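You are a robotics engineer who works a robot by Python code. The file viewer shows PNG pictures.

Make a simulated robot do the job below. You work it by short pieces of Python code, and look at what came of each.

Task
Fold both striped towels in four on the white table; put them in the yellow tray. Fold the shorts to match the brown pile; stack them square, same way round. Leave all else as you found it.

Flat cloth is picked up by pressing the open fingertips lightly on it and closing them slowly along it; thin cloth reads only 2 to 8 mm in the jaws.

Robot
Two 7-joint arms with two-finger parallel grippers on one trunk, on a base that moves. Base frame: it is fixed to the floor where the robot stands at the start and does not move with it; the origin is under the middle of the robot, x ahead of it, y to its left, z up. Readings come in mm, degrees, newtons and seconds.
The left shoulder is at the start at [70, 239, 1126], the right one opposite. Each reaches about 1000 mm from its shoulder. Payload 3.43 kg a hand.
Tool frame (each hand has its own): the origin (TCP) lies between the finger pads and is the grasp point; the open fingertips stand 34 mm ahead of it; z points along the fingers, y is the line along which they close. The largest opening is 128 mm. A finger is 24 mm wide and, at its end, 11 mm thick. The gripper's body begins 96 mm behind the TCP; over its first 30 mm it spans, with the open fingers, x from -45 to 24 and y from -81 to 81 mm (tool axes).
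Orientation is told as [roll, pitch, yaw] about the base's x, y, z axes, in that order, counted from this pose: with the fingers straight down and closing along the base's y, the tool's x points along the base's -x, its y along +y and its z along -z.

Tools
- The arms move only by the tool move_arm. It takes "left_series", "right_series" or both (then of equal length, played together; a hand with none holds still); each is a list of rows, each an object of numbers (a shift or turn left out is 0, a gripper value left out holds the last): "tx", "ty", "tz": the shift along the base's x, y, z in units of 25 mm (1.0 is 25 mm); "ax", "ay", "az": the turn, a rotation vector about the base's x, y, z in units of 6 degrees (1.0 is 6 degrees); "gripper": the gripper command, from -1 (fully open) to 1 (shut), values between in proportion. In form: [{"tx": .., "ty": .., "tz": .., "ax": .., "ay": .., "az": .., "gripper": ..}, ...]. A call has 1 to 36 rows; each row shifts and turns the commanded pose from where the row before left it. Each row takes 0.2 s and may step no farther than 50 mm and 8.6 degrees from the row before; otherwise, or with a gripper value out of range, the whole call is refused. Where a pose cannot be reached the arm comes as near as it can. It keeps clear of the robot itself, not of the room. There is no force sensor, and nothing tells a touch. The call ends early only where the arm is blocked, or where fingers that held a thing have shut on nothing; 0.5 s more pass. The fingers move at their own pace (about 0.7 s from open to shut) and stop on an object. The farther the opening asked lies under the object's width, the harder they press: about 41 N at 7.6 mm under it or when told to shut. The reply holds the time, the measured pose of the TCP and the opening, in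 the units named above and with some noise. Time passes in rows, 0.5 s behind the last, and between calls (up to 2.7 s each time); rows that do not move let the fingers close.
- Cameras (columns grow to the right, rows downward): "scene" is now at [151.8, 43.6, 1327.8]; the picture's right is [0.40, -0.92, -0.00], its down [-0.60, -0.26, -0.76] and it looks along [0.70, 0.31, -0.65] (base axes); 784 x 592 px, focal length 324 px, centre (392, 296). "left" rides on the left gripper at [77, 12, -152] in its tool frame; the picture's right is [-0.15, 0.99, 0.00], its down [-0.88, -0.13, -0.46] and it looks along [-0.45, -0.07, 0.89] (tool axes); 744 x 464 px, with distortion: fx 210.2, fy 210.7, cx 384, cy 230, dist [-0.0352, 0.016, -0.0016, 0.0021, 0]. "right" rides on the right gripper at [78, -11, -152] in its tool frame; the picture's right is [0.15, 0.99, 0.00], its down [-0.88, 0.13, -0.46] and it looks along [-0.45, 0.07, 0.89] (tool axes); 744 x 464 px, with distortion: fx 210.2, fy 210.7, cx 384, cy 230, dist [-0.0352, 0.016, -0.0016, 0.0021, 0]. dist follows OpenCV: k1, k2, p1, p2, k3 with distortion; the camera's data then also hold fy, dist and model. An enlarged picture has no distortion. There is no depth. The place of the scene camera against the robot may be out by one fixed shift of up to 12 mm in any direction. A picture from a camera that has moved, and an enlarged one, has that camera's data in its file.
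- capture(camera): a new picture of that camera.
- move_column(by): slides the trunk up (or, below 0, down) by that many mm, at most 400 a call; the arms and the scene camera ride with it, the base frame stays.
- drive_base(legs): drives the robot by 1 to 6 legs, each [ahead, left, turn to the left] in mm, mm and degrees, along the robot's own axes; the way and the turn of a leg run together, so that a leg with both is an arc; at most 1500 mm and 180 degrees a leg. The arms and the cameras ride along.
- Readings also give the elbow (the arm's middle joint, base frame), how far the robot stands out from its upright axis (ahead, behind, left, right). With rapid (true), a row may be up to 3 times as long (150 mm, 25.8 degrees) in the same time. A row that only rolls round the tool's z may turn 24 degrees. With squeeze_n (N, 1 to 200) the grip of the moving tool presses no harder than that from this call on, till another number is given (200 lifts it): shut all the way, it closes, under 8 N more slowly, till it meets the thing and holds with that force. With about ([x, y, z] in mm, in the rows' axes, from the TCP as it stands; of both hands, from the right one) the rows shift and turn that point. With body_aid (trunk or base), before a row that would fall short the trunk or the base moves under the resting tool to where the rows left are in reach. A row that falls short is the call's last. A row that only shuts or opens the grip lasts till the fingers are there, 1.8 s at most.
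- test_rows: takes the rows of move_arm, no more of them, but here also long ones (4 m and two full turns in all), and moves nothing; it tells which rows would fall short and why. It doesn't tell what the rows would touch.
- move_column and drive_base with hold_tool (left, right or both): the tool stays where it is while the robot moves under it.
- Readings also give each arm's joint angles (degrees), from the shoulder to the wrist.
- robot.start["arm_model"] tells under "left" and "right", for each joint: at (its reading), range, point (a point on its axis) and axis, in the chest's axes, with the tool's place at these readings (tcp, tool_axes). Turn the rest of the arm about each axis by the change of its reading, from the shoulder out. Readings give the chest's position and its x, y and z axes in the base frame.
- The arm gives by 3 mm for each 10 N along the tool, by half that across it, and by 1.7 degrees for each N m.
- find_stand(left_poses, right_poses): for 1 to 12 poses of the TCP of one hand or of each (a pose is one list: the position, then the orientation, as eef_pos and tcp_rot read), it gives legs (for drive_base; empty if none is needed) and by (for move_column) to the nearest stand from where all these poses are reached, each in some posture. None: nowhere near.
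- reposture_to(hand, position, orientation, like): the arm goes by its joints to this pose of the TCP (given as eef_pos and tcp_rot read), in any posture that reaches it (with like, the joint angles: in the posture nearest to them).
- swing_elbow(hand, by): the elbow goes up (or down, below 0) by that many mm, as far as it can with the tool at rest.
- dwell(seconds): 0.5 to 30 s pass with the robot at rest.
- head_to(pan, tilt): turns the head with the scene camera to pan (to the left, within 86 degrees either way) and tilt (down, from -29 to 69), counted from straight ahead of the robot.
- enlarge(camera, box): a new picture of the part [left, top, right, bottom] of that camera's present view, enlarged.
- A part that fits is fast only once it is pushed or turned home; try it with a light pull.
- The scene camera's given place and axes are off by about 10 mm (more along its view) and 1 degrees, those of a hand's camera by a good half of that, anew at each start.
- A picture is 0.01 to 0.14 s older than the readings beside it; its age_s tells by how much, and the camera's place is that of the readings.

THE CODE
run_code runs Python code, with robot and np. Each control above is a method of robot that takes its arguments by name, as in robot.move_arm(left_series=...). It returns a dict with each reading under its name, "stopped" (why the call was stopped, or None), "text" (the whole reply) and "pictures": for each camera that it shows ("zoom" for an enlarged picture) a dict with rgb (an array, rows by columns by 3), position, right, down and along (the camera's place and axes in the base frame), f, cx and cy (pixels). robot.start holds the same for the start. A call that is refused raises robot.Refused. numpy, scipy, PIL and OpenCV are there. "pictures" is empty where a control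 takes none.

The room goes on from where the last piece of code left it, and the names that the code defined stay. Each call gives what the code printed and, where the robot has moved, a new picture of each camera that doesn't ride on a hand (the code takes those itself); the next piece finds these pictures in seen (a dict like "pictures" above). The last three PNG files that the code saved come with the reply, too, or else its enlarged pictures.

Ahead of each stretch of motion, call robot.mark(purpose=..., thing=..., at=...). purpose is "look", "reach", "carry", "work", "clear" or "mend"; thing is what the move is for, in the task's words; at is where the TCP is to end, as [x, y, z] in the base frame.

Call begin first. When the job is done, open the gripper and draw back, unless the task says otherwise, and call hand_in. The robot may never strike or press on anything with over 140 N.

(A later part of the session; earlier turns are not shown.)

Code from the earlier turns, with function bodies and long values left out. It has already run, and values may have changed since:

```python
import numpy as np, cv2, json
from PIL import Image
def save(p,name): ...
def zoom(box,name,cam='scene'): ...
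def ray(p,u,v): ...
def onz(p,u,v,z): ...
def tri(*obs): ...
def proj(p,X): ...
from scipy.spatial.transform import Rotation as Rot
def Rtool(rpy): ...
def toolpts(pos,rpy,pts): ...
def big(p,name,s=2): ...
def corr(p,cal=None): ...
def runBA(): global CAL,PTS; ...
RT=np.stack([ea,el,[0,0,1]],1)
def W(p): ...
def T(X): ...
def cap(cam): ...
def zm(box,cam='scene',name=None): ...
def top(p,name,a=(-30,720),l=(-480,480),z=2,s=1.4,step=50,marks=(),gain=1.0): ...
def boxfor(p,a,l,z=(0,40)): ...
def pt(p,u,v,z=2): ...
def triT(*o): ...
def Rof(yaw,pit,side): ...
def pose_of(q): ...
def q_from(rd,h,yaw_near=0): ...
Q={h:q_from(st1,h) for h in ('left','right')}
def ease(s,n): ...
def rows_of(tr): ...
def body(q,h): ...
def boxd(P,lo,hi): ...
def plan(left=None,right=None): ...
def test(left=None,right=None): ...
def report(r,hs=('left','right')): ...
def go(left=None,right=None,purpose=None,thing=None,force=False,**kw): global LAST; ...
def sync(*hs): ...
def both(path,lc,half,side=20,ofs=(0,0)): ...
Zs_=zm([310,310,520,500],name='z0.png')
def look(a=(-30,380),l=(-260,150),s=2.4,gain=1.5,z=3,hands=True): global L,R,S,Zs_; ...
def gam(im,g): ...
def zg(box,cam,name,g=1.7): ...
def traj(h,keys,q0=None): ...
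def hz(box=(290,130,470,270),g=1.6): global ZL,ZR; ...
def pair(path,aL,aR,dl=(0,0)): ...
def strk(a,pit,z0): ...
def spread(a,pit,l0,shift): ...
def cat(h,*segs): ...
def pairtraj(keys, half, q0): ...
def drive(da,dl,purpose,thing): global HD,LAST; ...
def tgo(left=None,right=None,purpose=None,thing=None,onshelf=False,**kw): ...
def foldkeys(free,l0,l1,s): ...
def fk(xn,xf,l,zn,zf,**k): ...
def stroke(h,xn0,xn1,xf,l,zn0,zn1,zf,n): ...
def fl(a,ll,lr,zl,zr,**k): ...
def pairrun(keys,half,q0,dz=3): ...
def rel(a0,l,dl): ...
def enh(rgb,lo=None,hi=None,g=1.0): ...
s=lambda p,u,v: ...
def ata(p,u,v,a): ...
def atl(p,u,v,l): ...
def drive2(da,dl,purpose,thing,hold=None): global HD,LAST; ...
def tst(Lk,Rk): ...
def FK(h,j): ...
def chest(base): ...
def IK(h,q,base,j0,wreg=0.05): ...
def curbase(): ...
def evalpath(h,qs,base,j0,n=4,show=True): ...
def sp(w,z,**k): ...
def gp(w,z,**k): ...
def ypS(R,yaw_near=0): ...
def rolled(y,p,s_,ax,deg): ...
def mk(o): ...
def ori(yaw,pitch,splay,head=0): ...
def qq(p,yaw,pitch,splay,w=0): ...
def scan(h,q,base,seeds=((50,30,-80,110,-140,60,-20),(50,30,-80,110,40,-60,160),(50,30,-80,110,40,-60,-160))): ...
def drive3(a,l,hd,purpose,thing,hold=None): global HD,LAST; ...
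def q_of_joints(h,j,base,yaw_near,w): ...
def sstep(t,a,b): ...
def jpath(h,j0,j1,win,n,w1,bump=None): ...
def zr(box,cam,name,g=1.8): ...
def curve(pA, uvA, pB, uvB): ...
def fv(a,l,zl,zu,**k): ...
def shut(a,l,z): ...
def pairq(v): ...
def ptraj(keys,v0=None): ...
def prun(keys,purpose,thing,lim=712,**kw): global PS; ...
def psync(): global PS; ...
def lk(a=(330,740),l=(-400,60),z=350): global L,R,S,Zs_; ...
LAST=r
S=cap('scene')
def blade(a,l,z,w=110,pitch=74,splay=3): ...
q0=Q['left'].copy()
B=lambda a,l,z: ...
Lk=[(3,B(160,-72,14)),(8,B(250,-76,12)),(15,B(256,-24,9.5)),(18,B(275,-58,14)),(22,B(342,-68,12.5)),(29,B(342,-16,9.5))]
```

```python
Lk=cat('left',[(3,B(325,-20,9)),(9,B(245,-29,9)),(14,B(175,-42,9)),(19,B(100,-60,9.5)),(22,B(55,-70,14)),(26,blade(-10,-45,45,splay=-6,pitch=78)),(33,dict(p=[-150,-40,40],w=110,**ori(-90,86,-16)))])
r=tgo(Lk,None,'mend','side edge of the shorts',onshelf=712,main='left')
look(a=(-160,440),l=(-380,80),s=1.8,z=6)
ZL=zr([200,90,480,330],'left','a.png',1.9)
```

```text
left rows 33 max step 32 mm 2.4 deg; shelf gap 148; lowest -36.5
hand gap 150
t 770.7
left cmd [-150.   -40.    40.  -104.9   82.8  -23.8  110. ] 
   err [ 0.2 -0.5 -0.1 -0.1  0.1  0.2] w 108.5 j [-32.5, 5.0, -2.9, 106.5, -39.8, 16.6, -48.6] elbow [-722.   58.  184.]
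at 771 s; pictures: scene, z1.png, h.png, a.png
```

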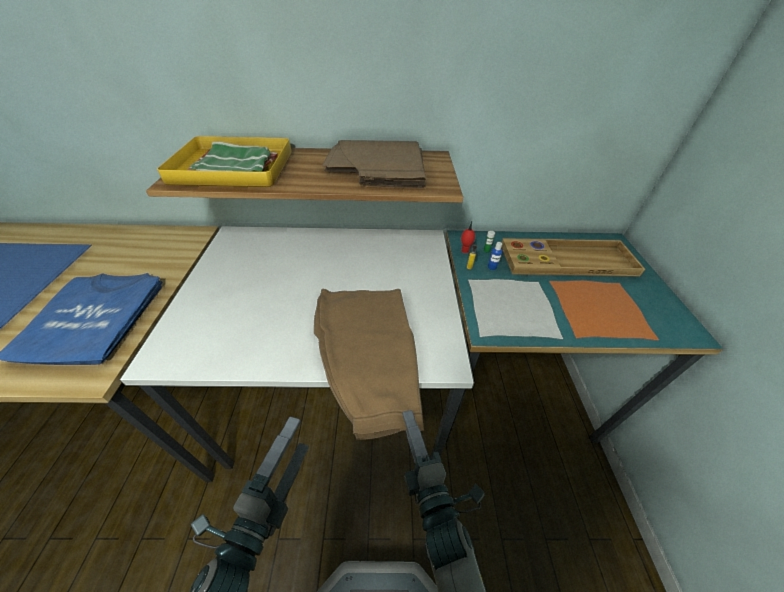

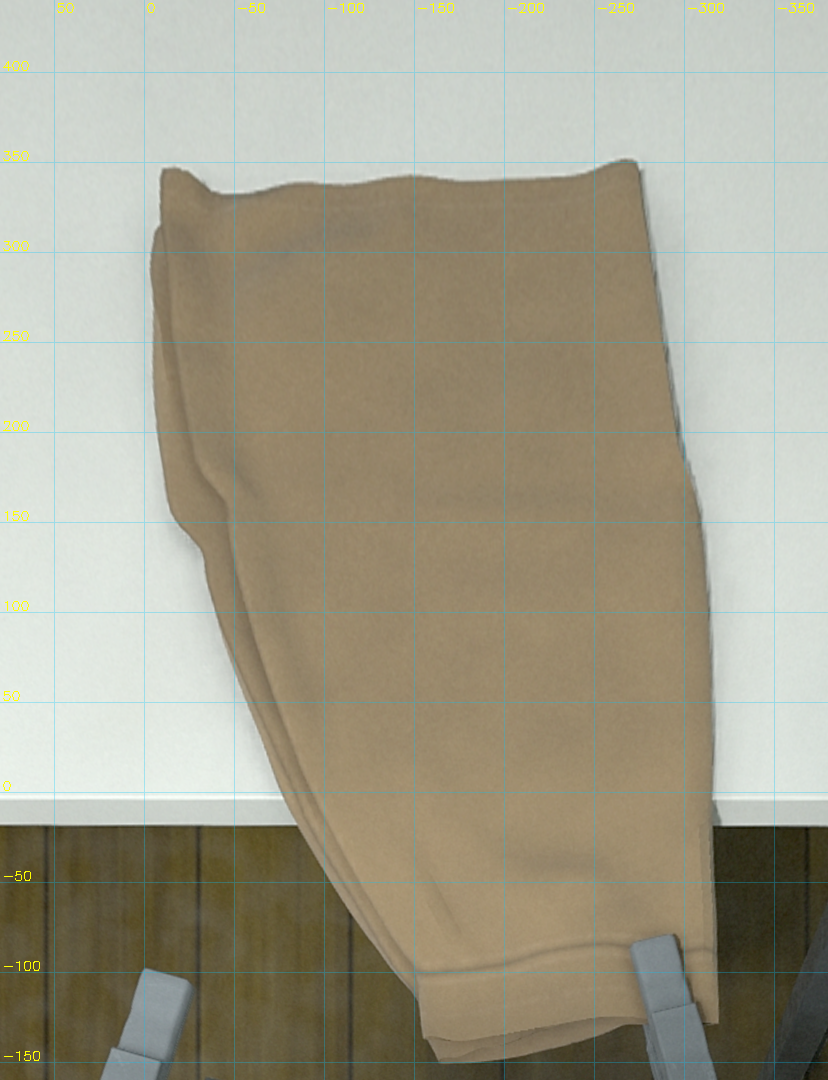

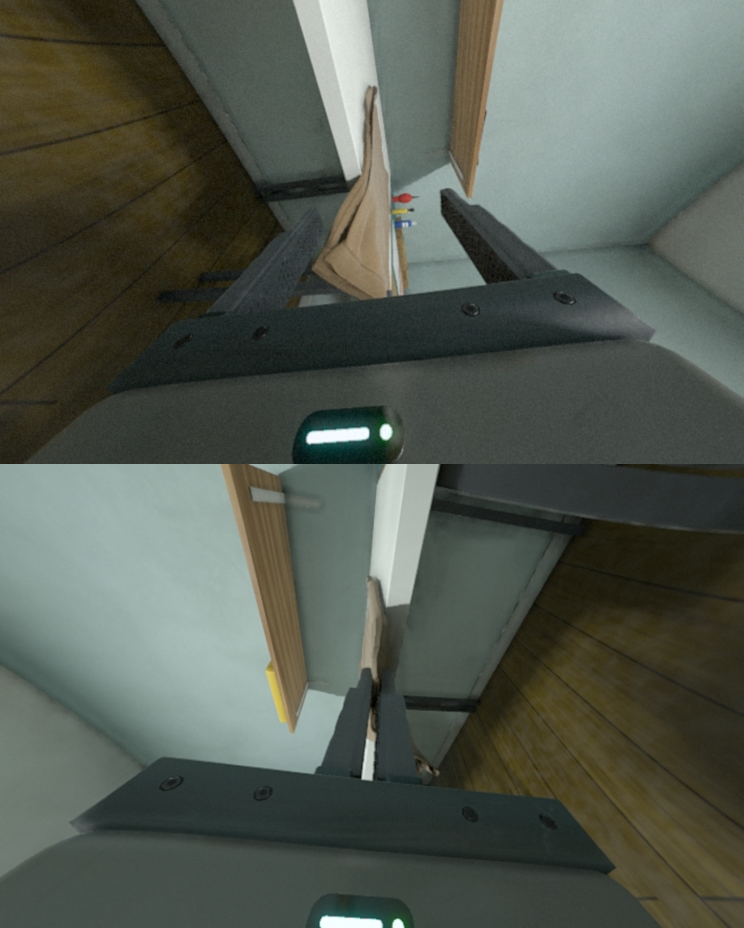

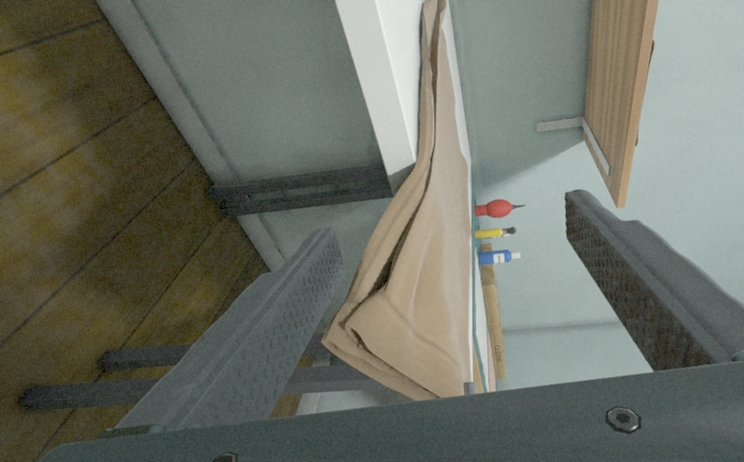

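```python
Z1=zr(boxfor(S,(-160,-40),(-260,-100),z=(-70,10)),'scene','b.png',1.7)
ZL2=zr([335,70,415,180],'left','c.png',1.7)
print('lower',triT((ZL,323,341),(Zs_,418,574)),'upper',triT((ZL,343,322),(Zs_,408,554)))
```

```text
lower (array([-117.4, -155.1,  -82.2]), [1.2, 1.2]) upper (array([-107.6, -147.2,  -65.8]), [0.4, 0.4])
at 771 s; pictures: b.png, c.png
```

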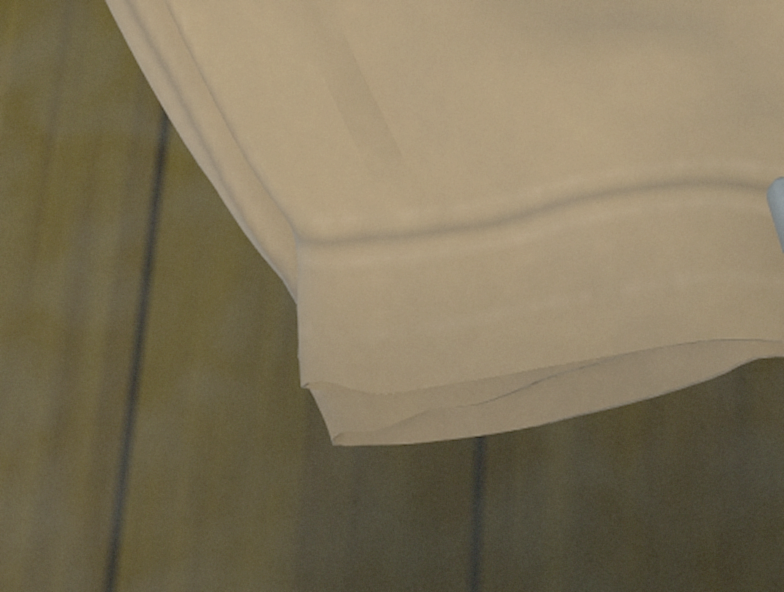

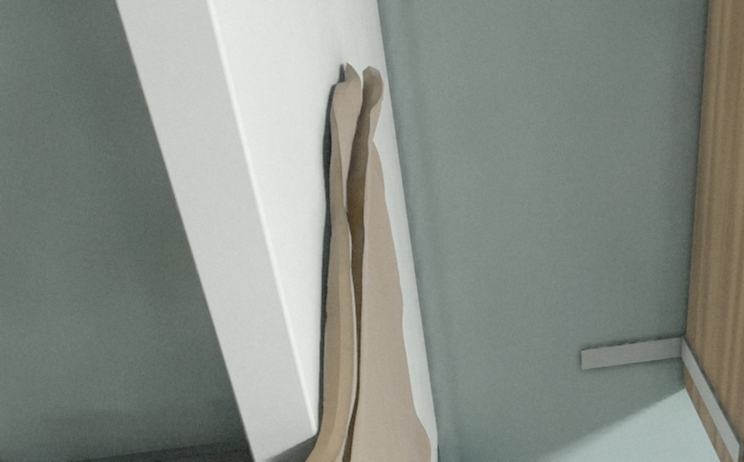

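```python
OL2=ori(-90,86,-15)
Lk=[(6,fv(-125,-85,-75,35,**OL2)),(10,fv(-92,-135,-97,15)),(14,fv(-76,-174,-96,14)),(17,fv(-80,-172,-76,20)),(21,fv(-93,-161,-42,26)),(25,fv(-102,-153,-12,26))]
tst(Lk,None)
```

```text
left rows 25 max step 17 mm 0.2 deg; shelf gap 530; lowest -117.5
hand gap 86
True every row is in reach
at 771 s; pictures: scene
```

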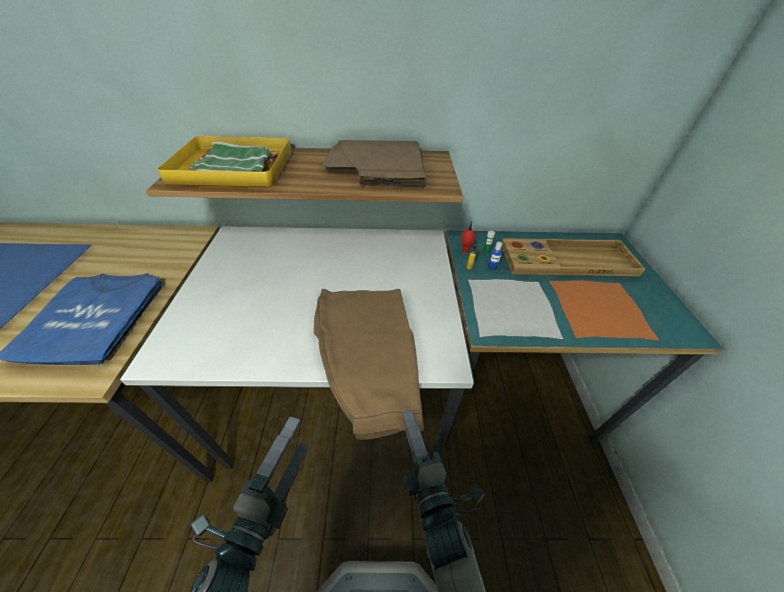

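```python
r=tgo(Lk,None,'reach','waistband of the shorts',onshelf=712,main='left')
ZL=zr([260,105,500,275],'left','a.png',2.0)
S=cap('scene'); Z1=zr(boxfor(S,(-170,-20),(-330,-70),z=(-30,10)),'scene','c.png',1.8)
```

```text
left rows 25 max step 17 mm 0.2 deg; shelf gap 530; lowest -117.5
hand gap 86
t 777.8
left cmd [-102.  -153.     7.  -104.    83.2  -22.3   38. ] 
   err [-0.4  0.  -0.9 -0.  -0.   0. ] w 37.8 j [-24.1, -4.0, -11.3, 95.0, -21.4, 14.3, -76.8] elbow [-666.  -14.  158.]
at 778 s; pictures: scene, a.png, c.png
```

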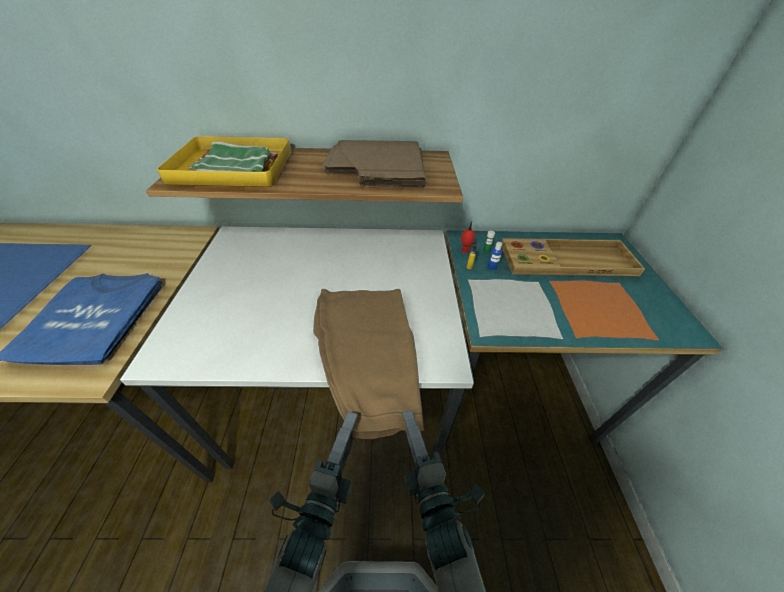

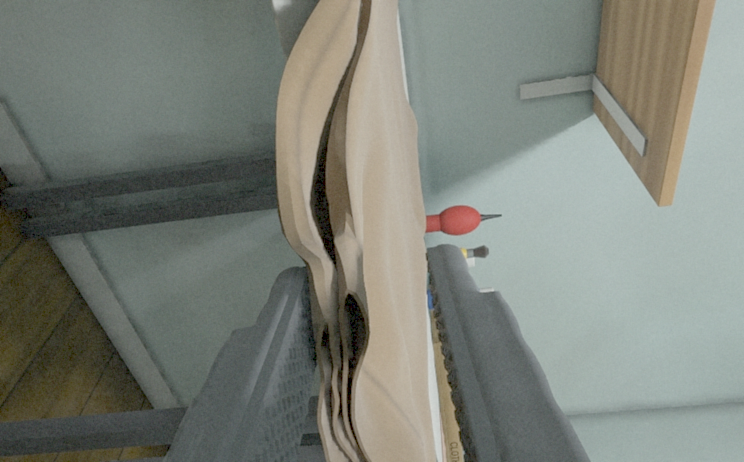

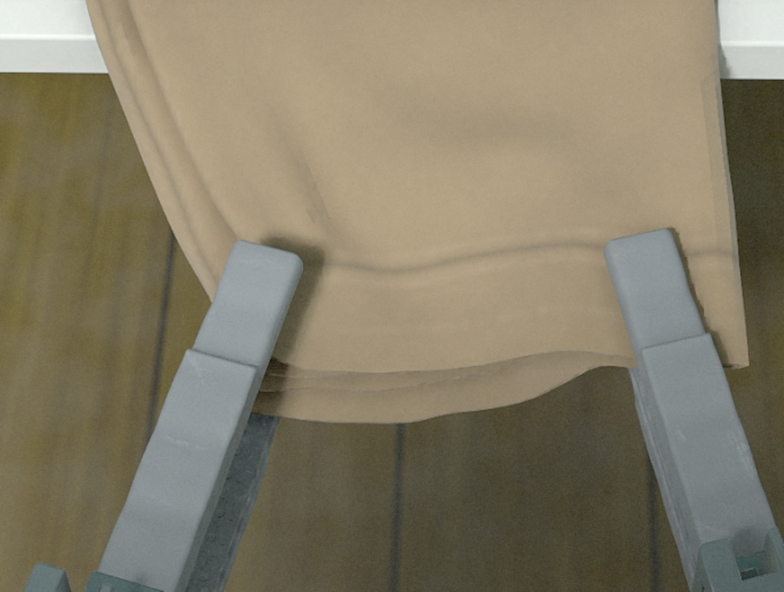

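```python
Lk=[(2,fv(-104,-151,-2,18)),(3,shut(-104,-150,7)),(6,{})]
r=tgo(Lk,None,'reach','waistband of the shorts',onshelf=712,main='left'); print(r['left_width'],r['right_width'])
assert r['left_width']>4.5
look(a=(-160,440),l=(-380,80),s=1.8,z=6,hands=False)
# re-base the pair frame on the present grips (present pitch 84)
Rb=Rot.from_euler('y',-6,degrees=True).as_matrix()
GR={h:Rb@RT.T@Rof(*Q[h][3:6]) for h in Q}; G0={h:Q[h].copy() for h in Q}; GOFF={h:Q[h][:3]-Q['right'][:3] for h in Q}; GOFF['left'][2]=0
PS=np.array([*Q['right'][:3],84,0,0,-6.]); print(GOFF,pairq(PS),Q)
```

```text
left rows 6 max step 2 mm 0.0 deg; shelf gap 549; lowest -69.5
hand gap 107
t 779.0
left cmd [-104.  -150.     7.  -104.    83.2  -22.3    0. ] 
   err [-0.7 -0.3 -0.9 -0.  -0.1  0.1] w 5.2 j [-24.4, -3.7, -11.3, 95.3, -21.4, 14.3, -76.6] elbow [-668.  -12.  160.]
5.2 5.2
{'left': array([-16., 132.,   0.]), 'right': array([0., 0., 0.])} {'left': array([-104.        , -150.        ,    8.        , -103.99812368,
         83.18785396,  -22.34454848,    0.        ]), 'right': array([ -88.        , -282.        ,    8.        ,  102.61751213,
         81.65198823,   20.47026541,    0.        ])} {'left': array([-104.        , -150.        ,    7.        , -103.99812368,
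         83.18785396,  -22.34454848,    0.        ]), 'right': array([ -88.        , -282.        ,    8.        ,  102.61751213,
         81.65198823,   20.47026541,    0.        ])}
at 779 s; pictures: scene, z0.png, z1.png
```

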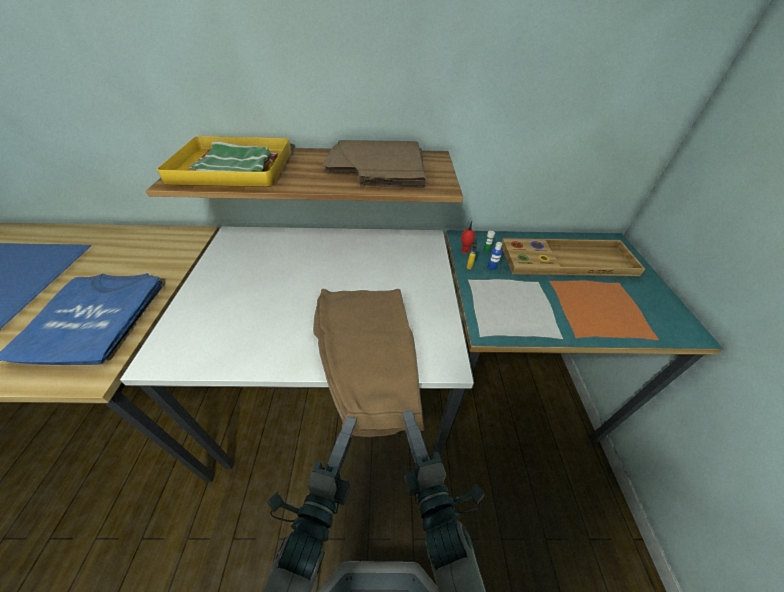

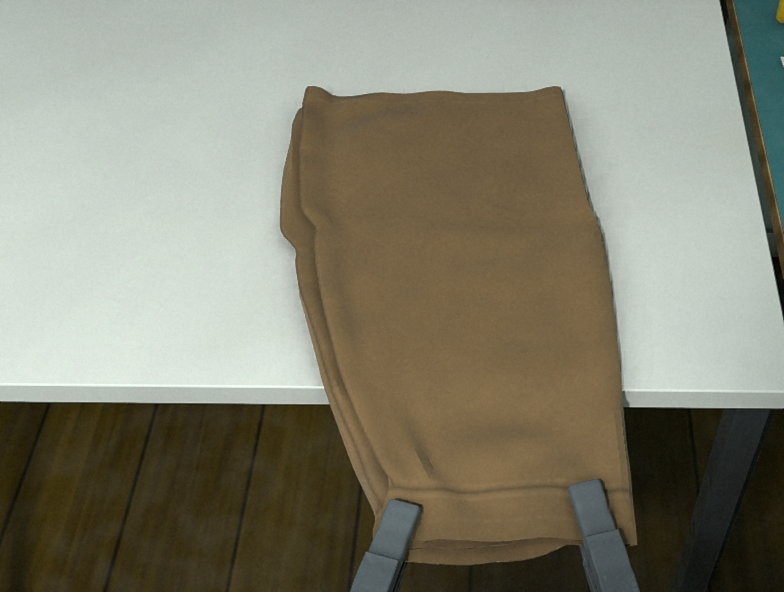

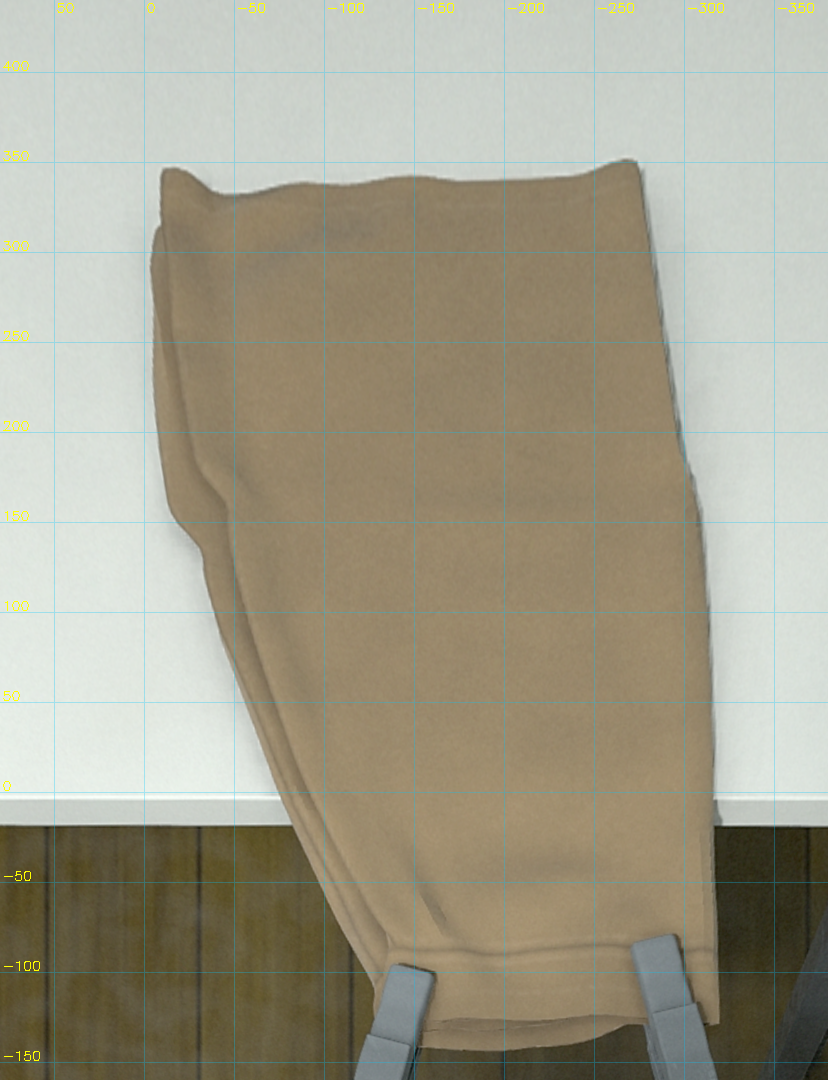

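```python
r=prun([(6,-62,-282,85,78,0,0,10),(13,5,-280,215,68,-1,-1,30),(20,66,-276,318,62,-1,-3,45)],'carry','shorts')
up=LAST['trunk travel left (down, up)'][1]
robot.mark(purpose='carry',thing='shorts',at=[round(float(x),1) for x in np.array(LAST['right_eef_pos'])+[0,0,up-4]])
r=robot.move_column(by=float(up-4)); r=robot.head_to(pan=0,tilt=36); LAST=r; sync(); psync()
r=drive3(-333,-218,0,'carry','shorts'); psync(); print(PS)
S=cap('scene'); L=cap('left'); R=cap('right'); Image.fromarray(gam(np.vstack([L['rgb'],R['rgb']]),1.4)).save('h.png')
ZL=zr([50,50,390,260],'left','b.png',1.8); ZR=zr([430,130,680,300],'right','c.png',1.8)
```

```text
left rows 20 max step 27 mm 1.7 deg; shelf gap 317; lowest -69.5
right rows 20 max step 26 mm 1.7 deg; shelf gap 314; lowest -64.0
hand gap 109
t 784.4
left cmd [  63.6 -143.3  326.4  -98.6   62.3  -21.3    0. ] 
   err [-0.3 -0.1 -0.6 -0.   0.1 -0. ] w 5.2 j [18.7, 2.1, -17.4, 132.5, 5.3, -83.3, -74.7] elbow [-354.   25.  166.]
right cmd [  66.  -276.   318.    99.2   60.5   14.3    0. ] 
   err [0.2 0.1 0.1 0.  0.1 0.2] w 5.2 j [21.8, -0.2, -24.3, 129.7, -3.9, -88.4, -73.9] elbow [-337. -445.  174.]
widths 5.2 5.2
None [-333.  -215.5    0.1  695.1] {'left': array([ 317.2, -133. ,  459.8,  -97.8,   62.7,  -20.5,    0. ]), 'right': array([ 322.3, -264.4,  452.1,   99.9,   60.4,   15.2,    0. ])} 5.2 5.2 [18.6, 1.9, -17.4, 132.4, 5.1, -83.3, -74.7] [21.6, -0.5, -24.1, 129.6, -4.1, -88.3, -74.3]
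[ 322.31006221 -264.43644926  452.07590657   62.           -1.
   -3.           45.        ]
at 791 s; pictures: scene, h.png, b.png, c.png
```

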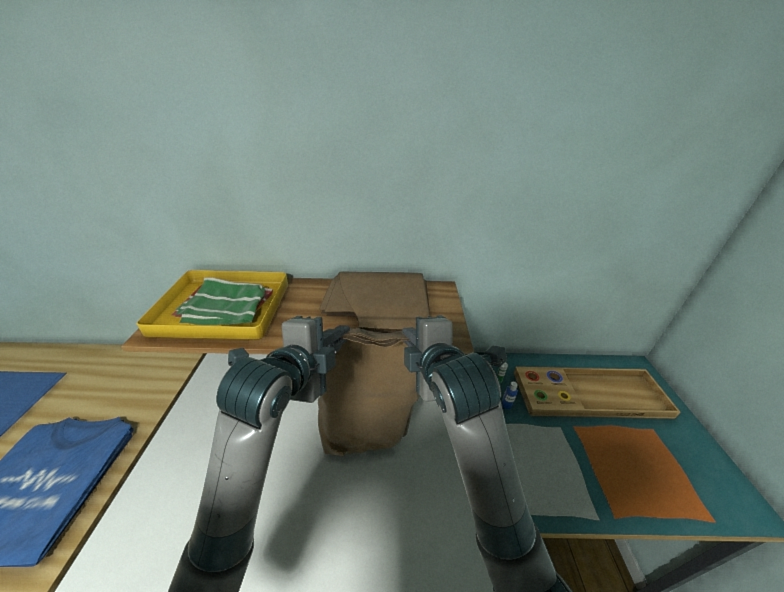

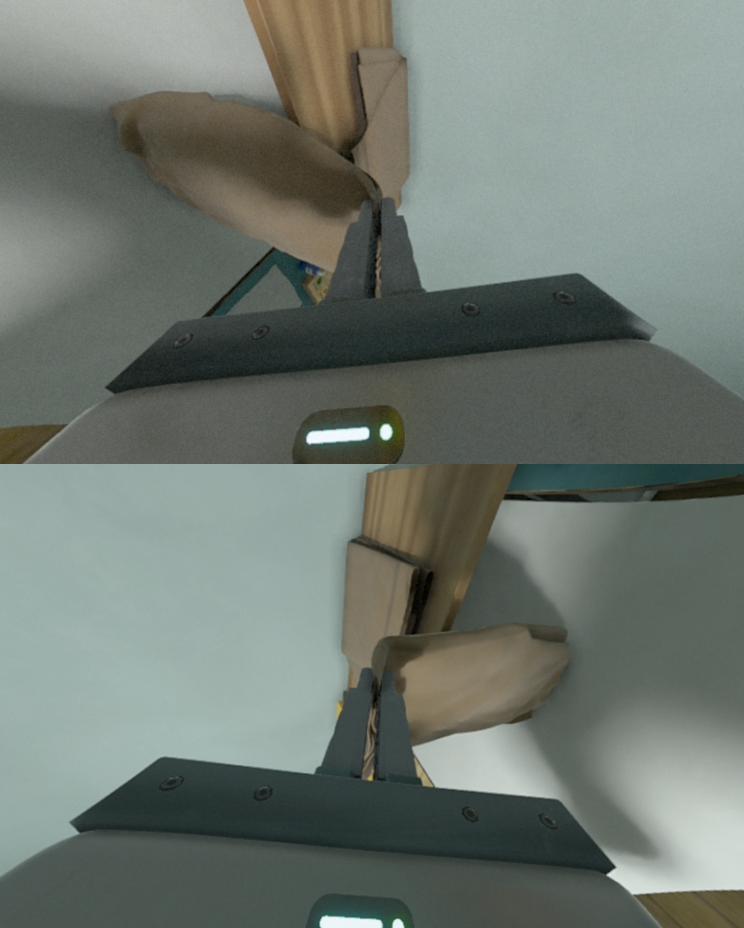

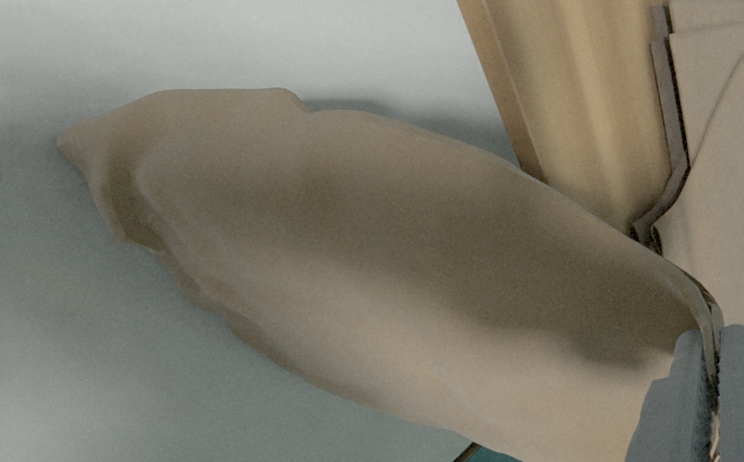

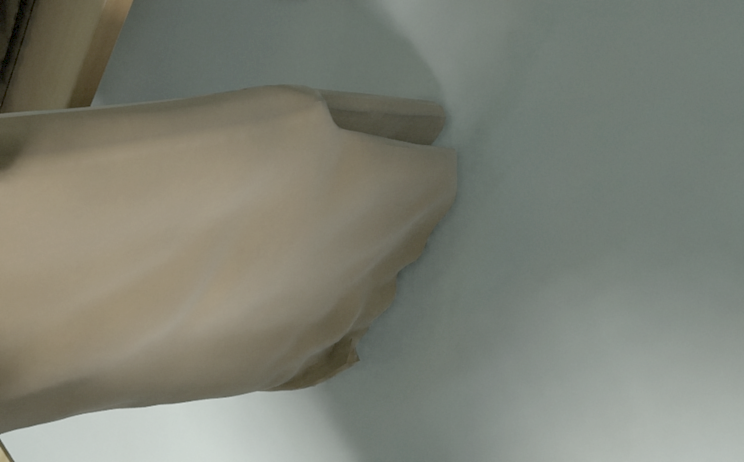

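```python
r=prun([(5,372,-248,443,62,-2,-1,45),(10,432,-274,434,62,-2,1,45),(14,482,-285,438,62,-2,2,45),(21,545,-296,495,60,-2,2,45),(30,608,-308,585,56,-3,2,40),(36,640,-313,650,56,-3,2,40)],'carry','shorts')
lk()
Z2=zr(boxfor(S,(390,480),(-160,-10),z=(320,370)),'scene','a.png',1.9)
```

```text
left rows 36 max step 15 mm 0.6 deg; shelf gap 114; lowest 428.1
right rows 36 max step 15 mm 0.6 deg; shelf gap 97; lowest 414.4
hand gap 108
t 802.6
left cmd [ 642.5 -181.6  670.  -102.4   55.3  -19.5    0. ] 
   err [ 0.4 -0.2 -0.4  0.1 -0.1  0.1] w 5.2 j [75.7, -5.6, -14.1, 56.0, 16.2, -71.5, -83.2] elbow [152. -23. 622.]
right cmd [ 640.  -313.   650.    93.4   55.8   14.9    0. ] 
   err [ 0.6 -0.5  0.2  0.1  0.2 -0.1] w 5.2 j [71.8, -1.0, -12.4, 62.7, 14.6, -74.8, -77.8] elbow [ 151. -438.  592.]
widths 5.2 5.2
at 803 s; pictures: scene, z0.png, z1.png, a.png
```

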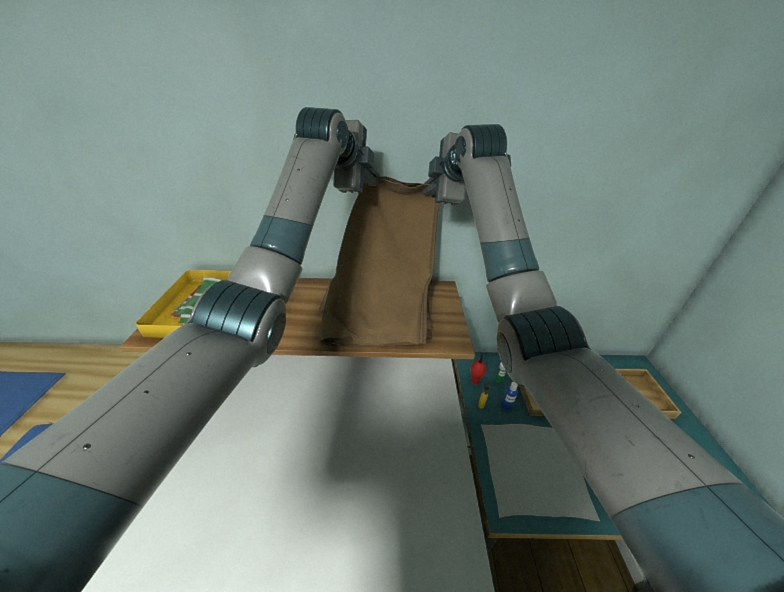

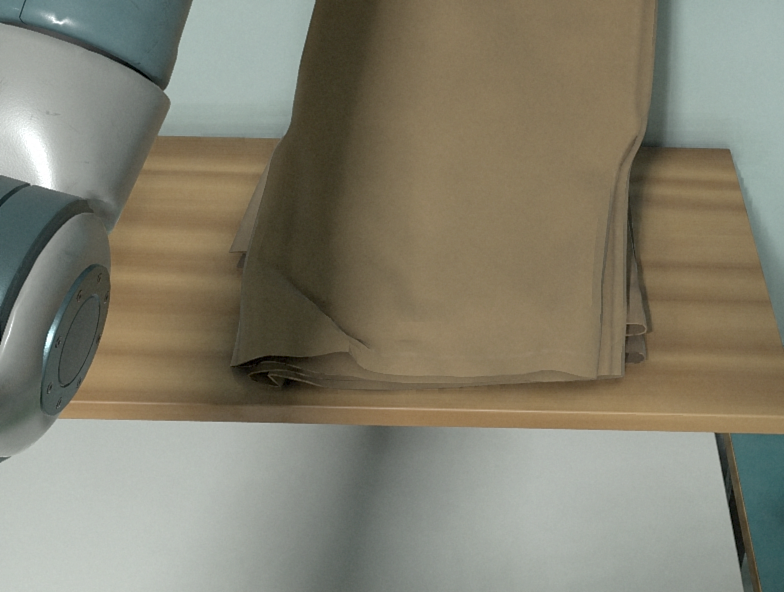

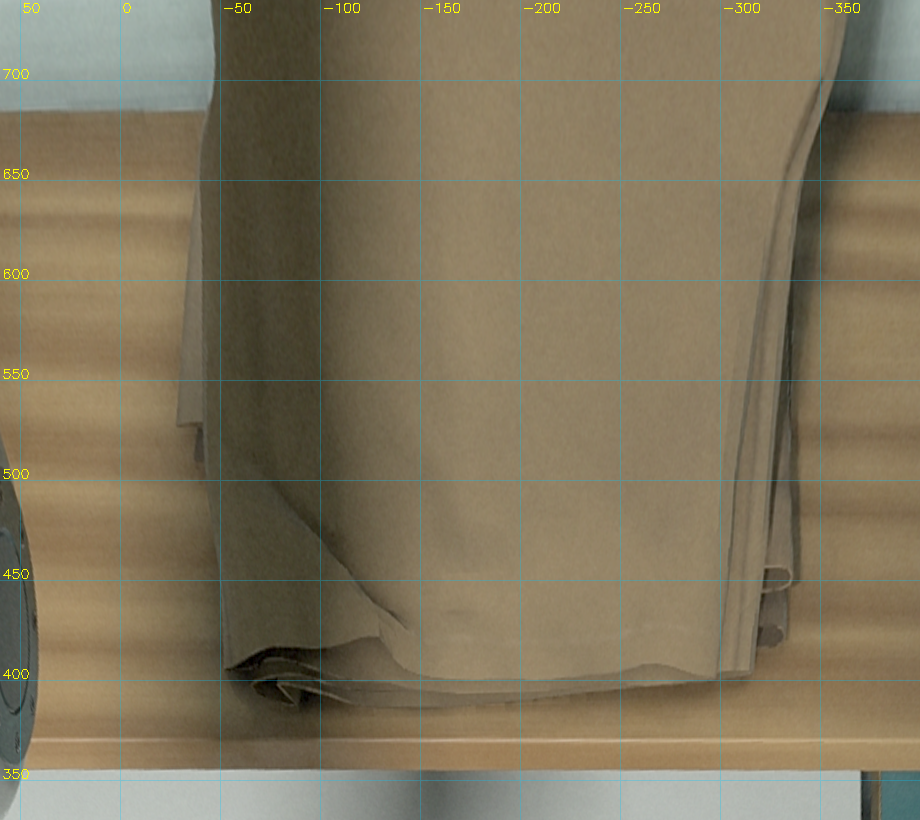

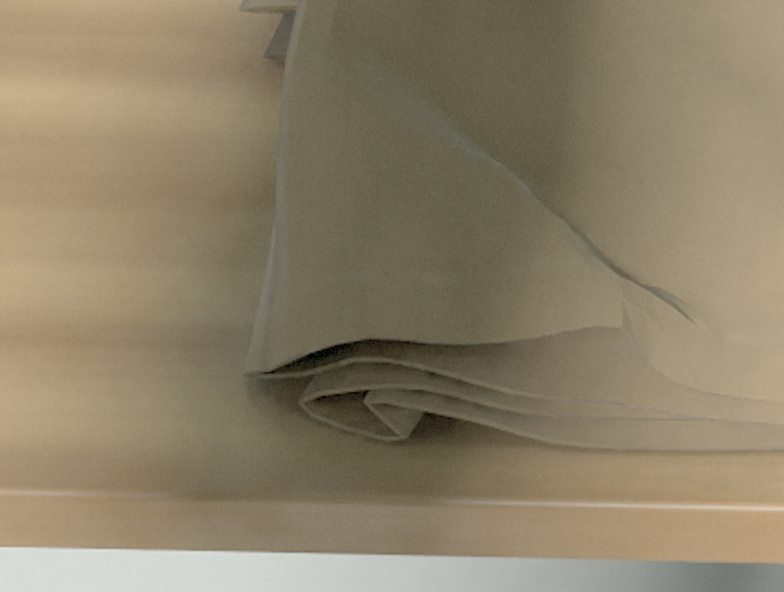

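```python
r=prun([(13,678,-318,674,56,-5,2.3,40)],'carry','shorts')
lk()
Z2=zr(boxfor(S,(470,560),(-160,-10),z=(320,370)),'scene','a.png',1.9)
```

```text
left rows 13 max step 4 mm 0.2 deg; shelf gap 333; lowest 659.4
right rows 13 max step 4 mm 0.2 deg; shelf gap 313; lowest 638.9
hand gap 109
t 806.0
left cmd [ 685.  -186.8  694.7 -104.6   54.6  -21.2    0. ] 
   err [ 2.8 -0.9  0.4  0.  -0.   0.2] w 5.2 j [88.6, -7.6, -12.3, 29.0, 20.8, -58.5, -91.1] elbow [156. -37. 718.]
right cmd [ 678.  -318.   674.    91.3   56.3   13.1    0. ] 
   err [ 1.1 -0.2  0.1  0.   0.1 -0.2] w 5.2 j [79.9, -2.3, -12.3, 46.9, 14.0, -67.5, -78.1] elbow [ 161. -429.  652.]
widths 5.2 5.2
at 806 s; pictures: scene, z0.png, z1.png, a.png
```

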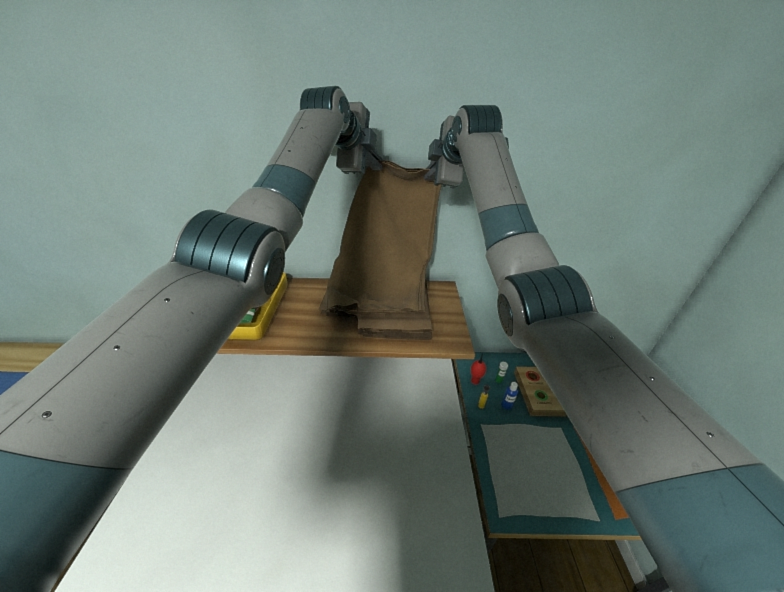

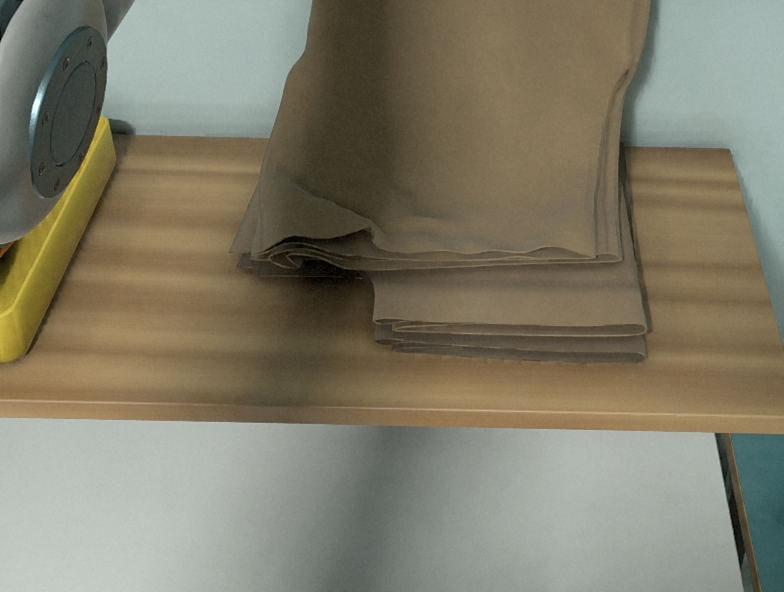

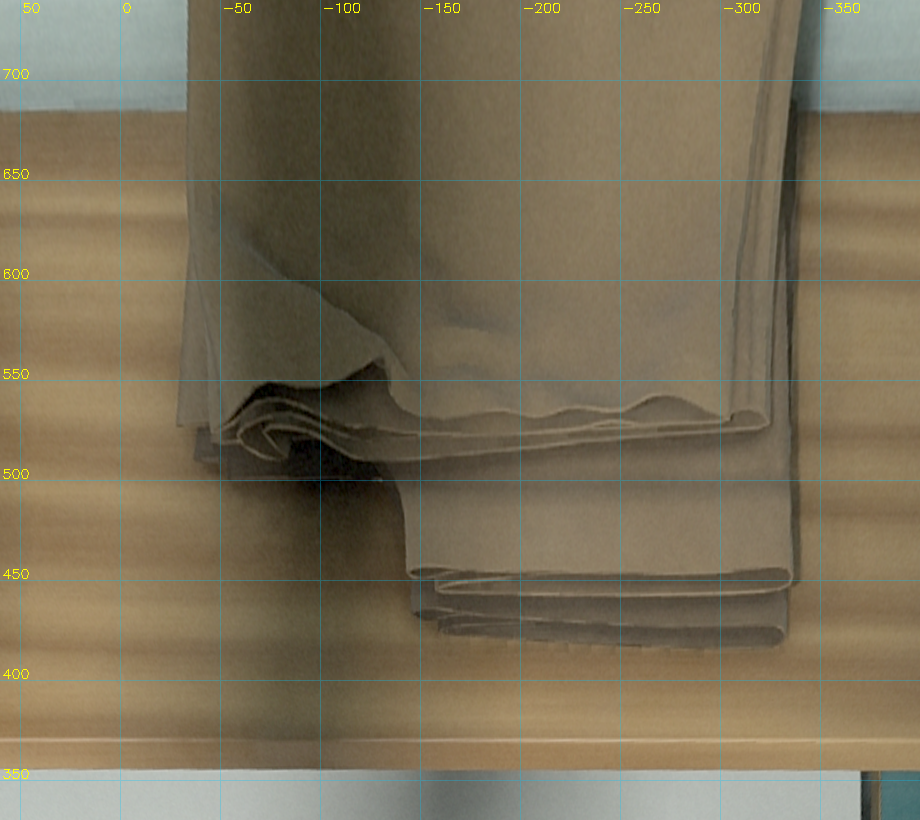

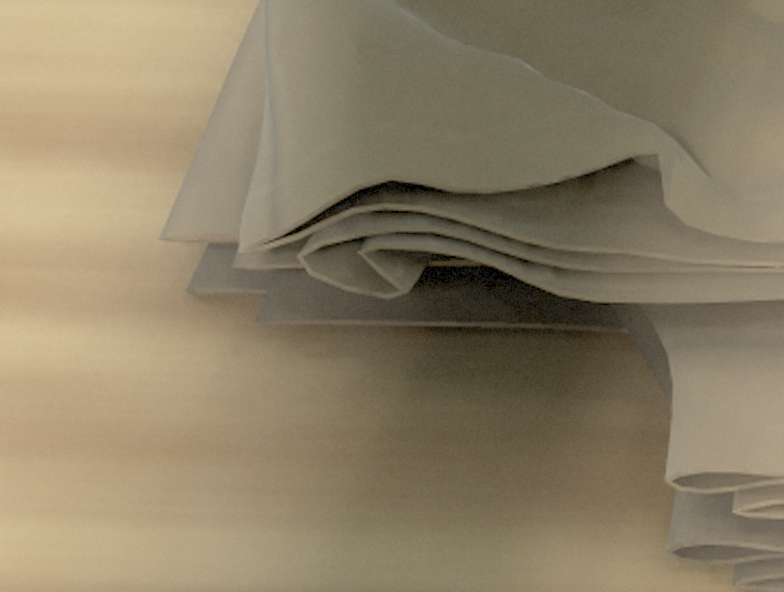

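```python
r=prun([(8,684,-312,620,58,-3,1,40),(14,678,-308,572,58,-2,0.5,35),(22,628,-304,510,62,-1,0,18),(32,552,-302,432,68,-0.5,0,-5)],'work','fold the shorts across')
lk()
ZL=zr([130,10,450,250],'left','a.png',1.9)
```

```text
left rows 32 max step 13 mm 0.7 deg; shelf gap 72; lowest 397.6
right rows 32 max step 12 mm 0.7 deg; shelf gap 72; lowest 398.3
hand gap 109
t 813.5
left cmd [ 537.9 -169.9  436.7 -101.    67.8  -20.     0. ] 
   err [-0.  -0.1 -0.2 -0.1  0.  -0.2] w 5.2 j [35.8, -2.4, -16.7, 89.4, 5.3, -53.2, -81.1] elbow [  6.  -1. 366.]
right cmd [ 552.  -302.   432.    99.    66.5   17.3    0. ] 
   err [-0.6 -0.1  0.2 -0.2  0.1 -0.1] w 5.2 j [37.1, 1.2, -15.2, 88.5, 7.2, -54.9, -80.1] elbow [  17. -453.  372.]
widths 5.2 5.2
at 814 s; pictures: scene, z0.png, z1.png, a.png
```

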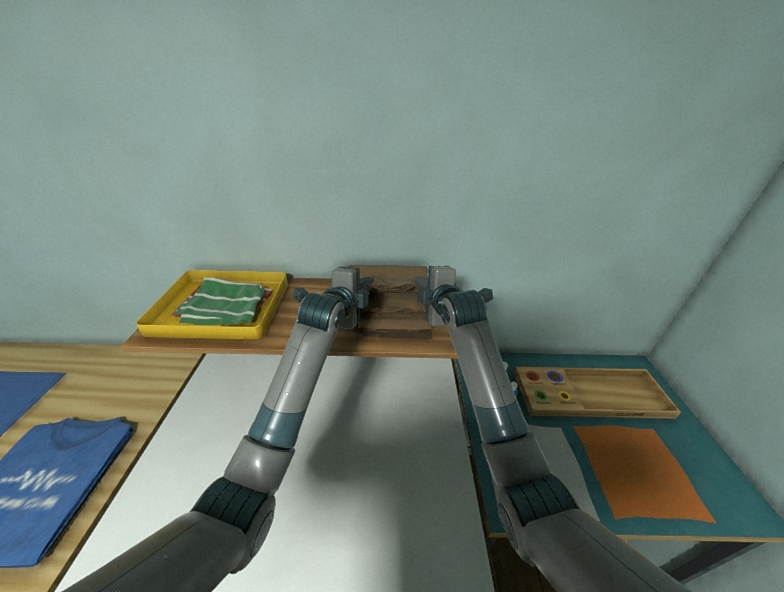

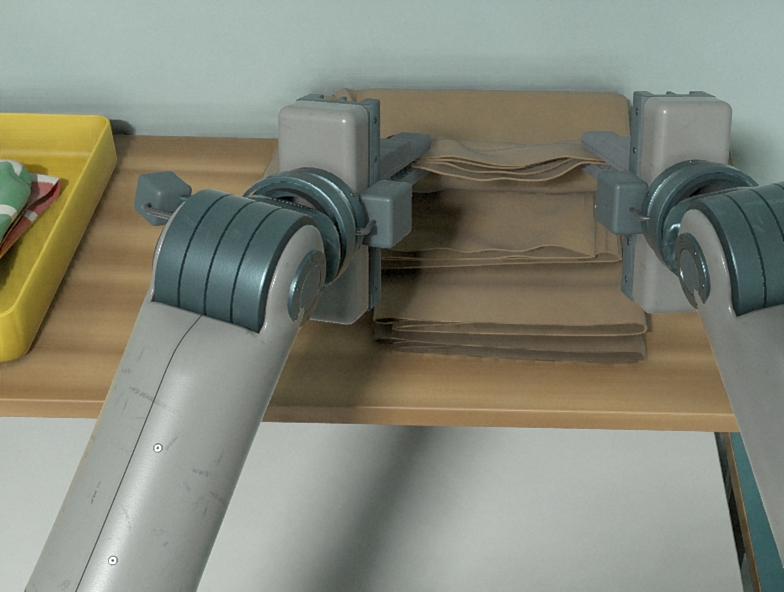

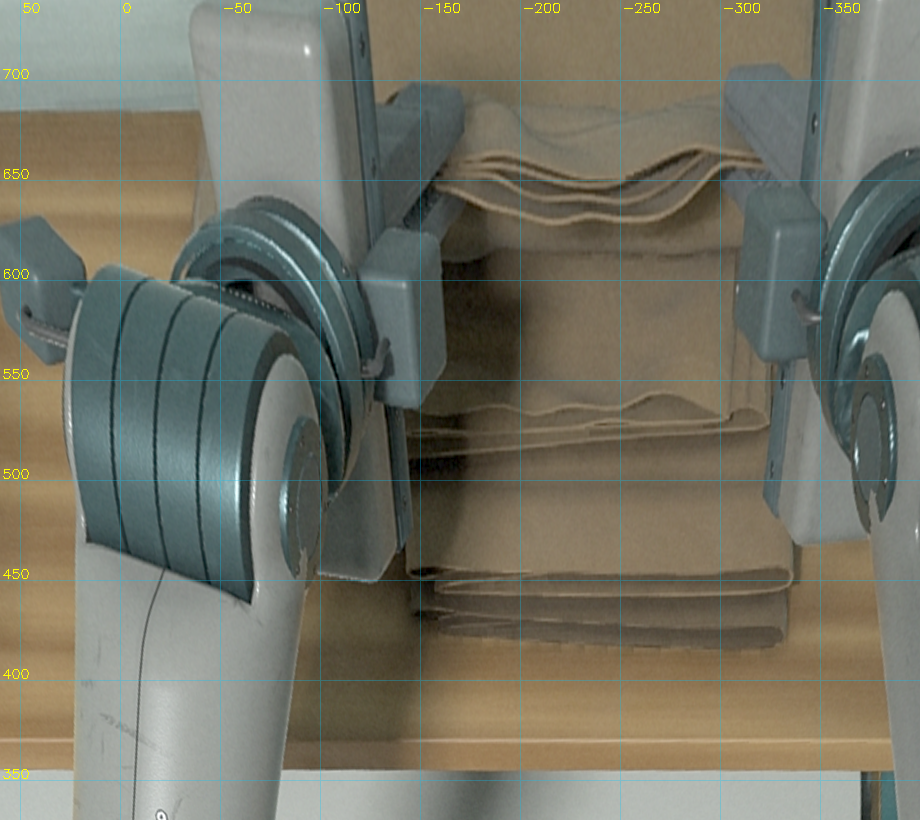

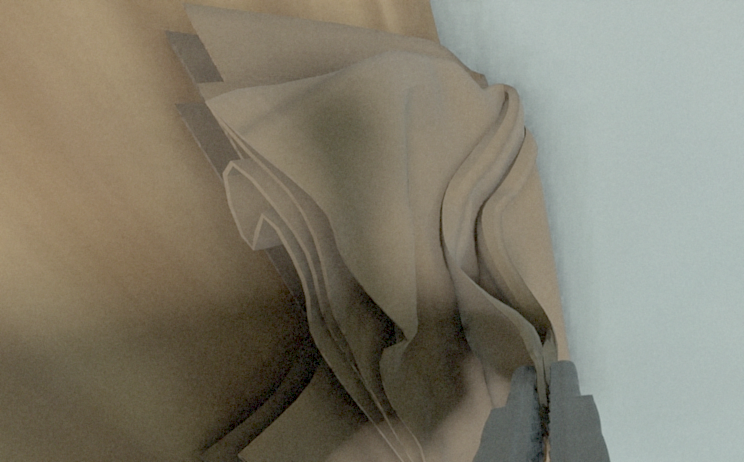

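```python
r=prun([(6,522,-302,398,71,-0.3,0,-13),(14,499,-302,366,73,0,0,-17)],'work','fold the shorts across')
lk()
ZL=zr([130,30,450,270],'left','a.png',1.9); ZR=zr([330,60,640,300],'right','b.png',1.8)
```

```text
left rows 14 max step 10 mm 0.6 deg; shelf gap 29; lowest 314.8
right rows 14 max step 9 mm 0.6 deg; shelf gap 23; lowest 319.9
hand gap 110
t 816.7
left cmd [ 483.  -170.   366.  -101.5   72.8  -20.2    0. ] 
   err [ 1.6  0.3  3.5 -0.5  0.5 -0.3] w 5.2 j [23.3, -1.3, -18.3, 94.1, 0.1, -40.5, -80.3] elbow [-70.   5. 316.]
right cmd [ 499.  -302.   366.   100.4   71.1   18.5    0. ] 
   err [ 0.9 -0.3  3.1 -0.5  0.5 -0.2] w 5.2 j [25.0, 2.1, -15.9, 93.9, 3.9, -43.2, -80.4] elbow [ -56. -460.  320.]
widths 5.2 5.2
at 817 s; pictures: scene, z1.png, a.png, b.png
```

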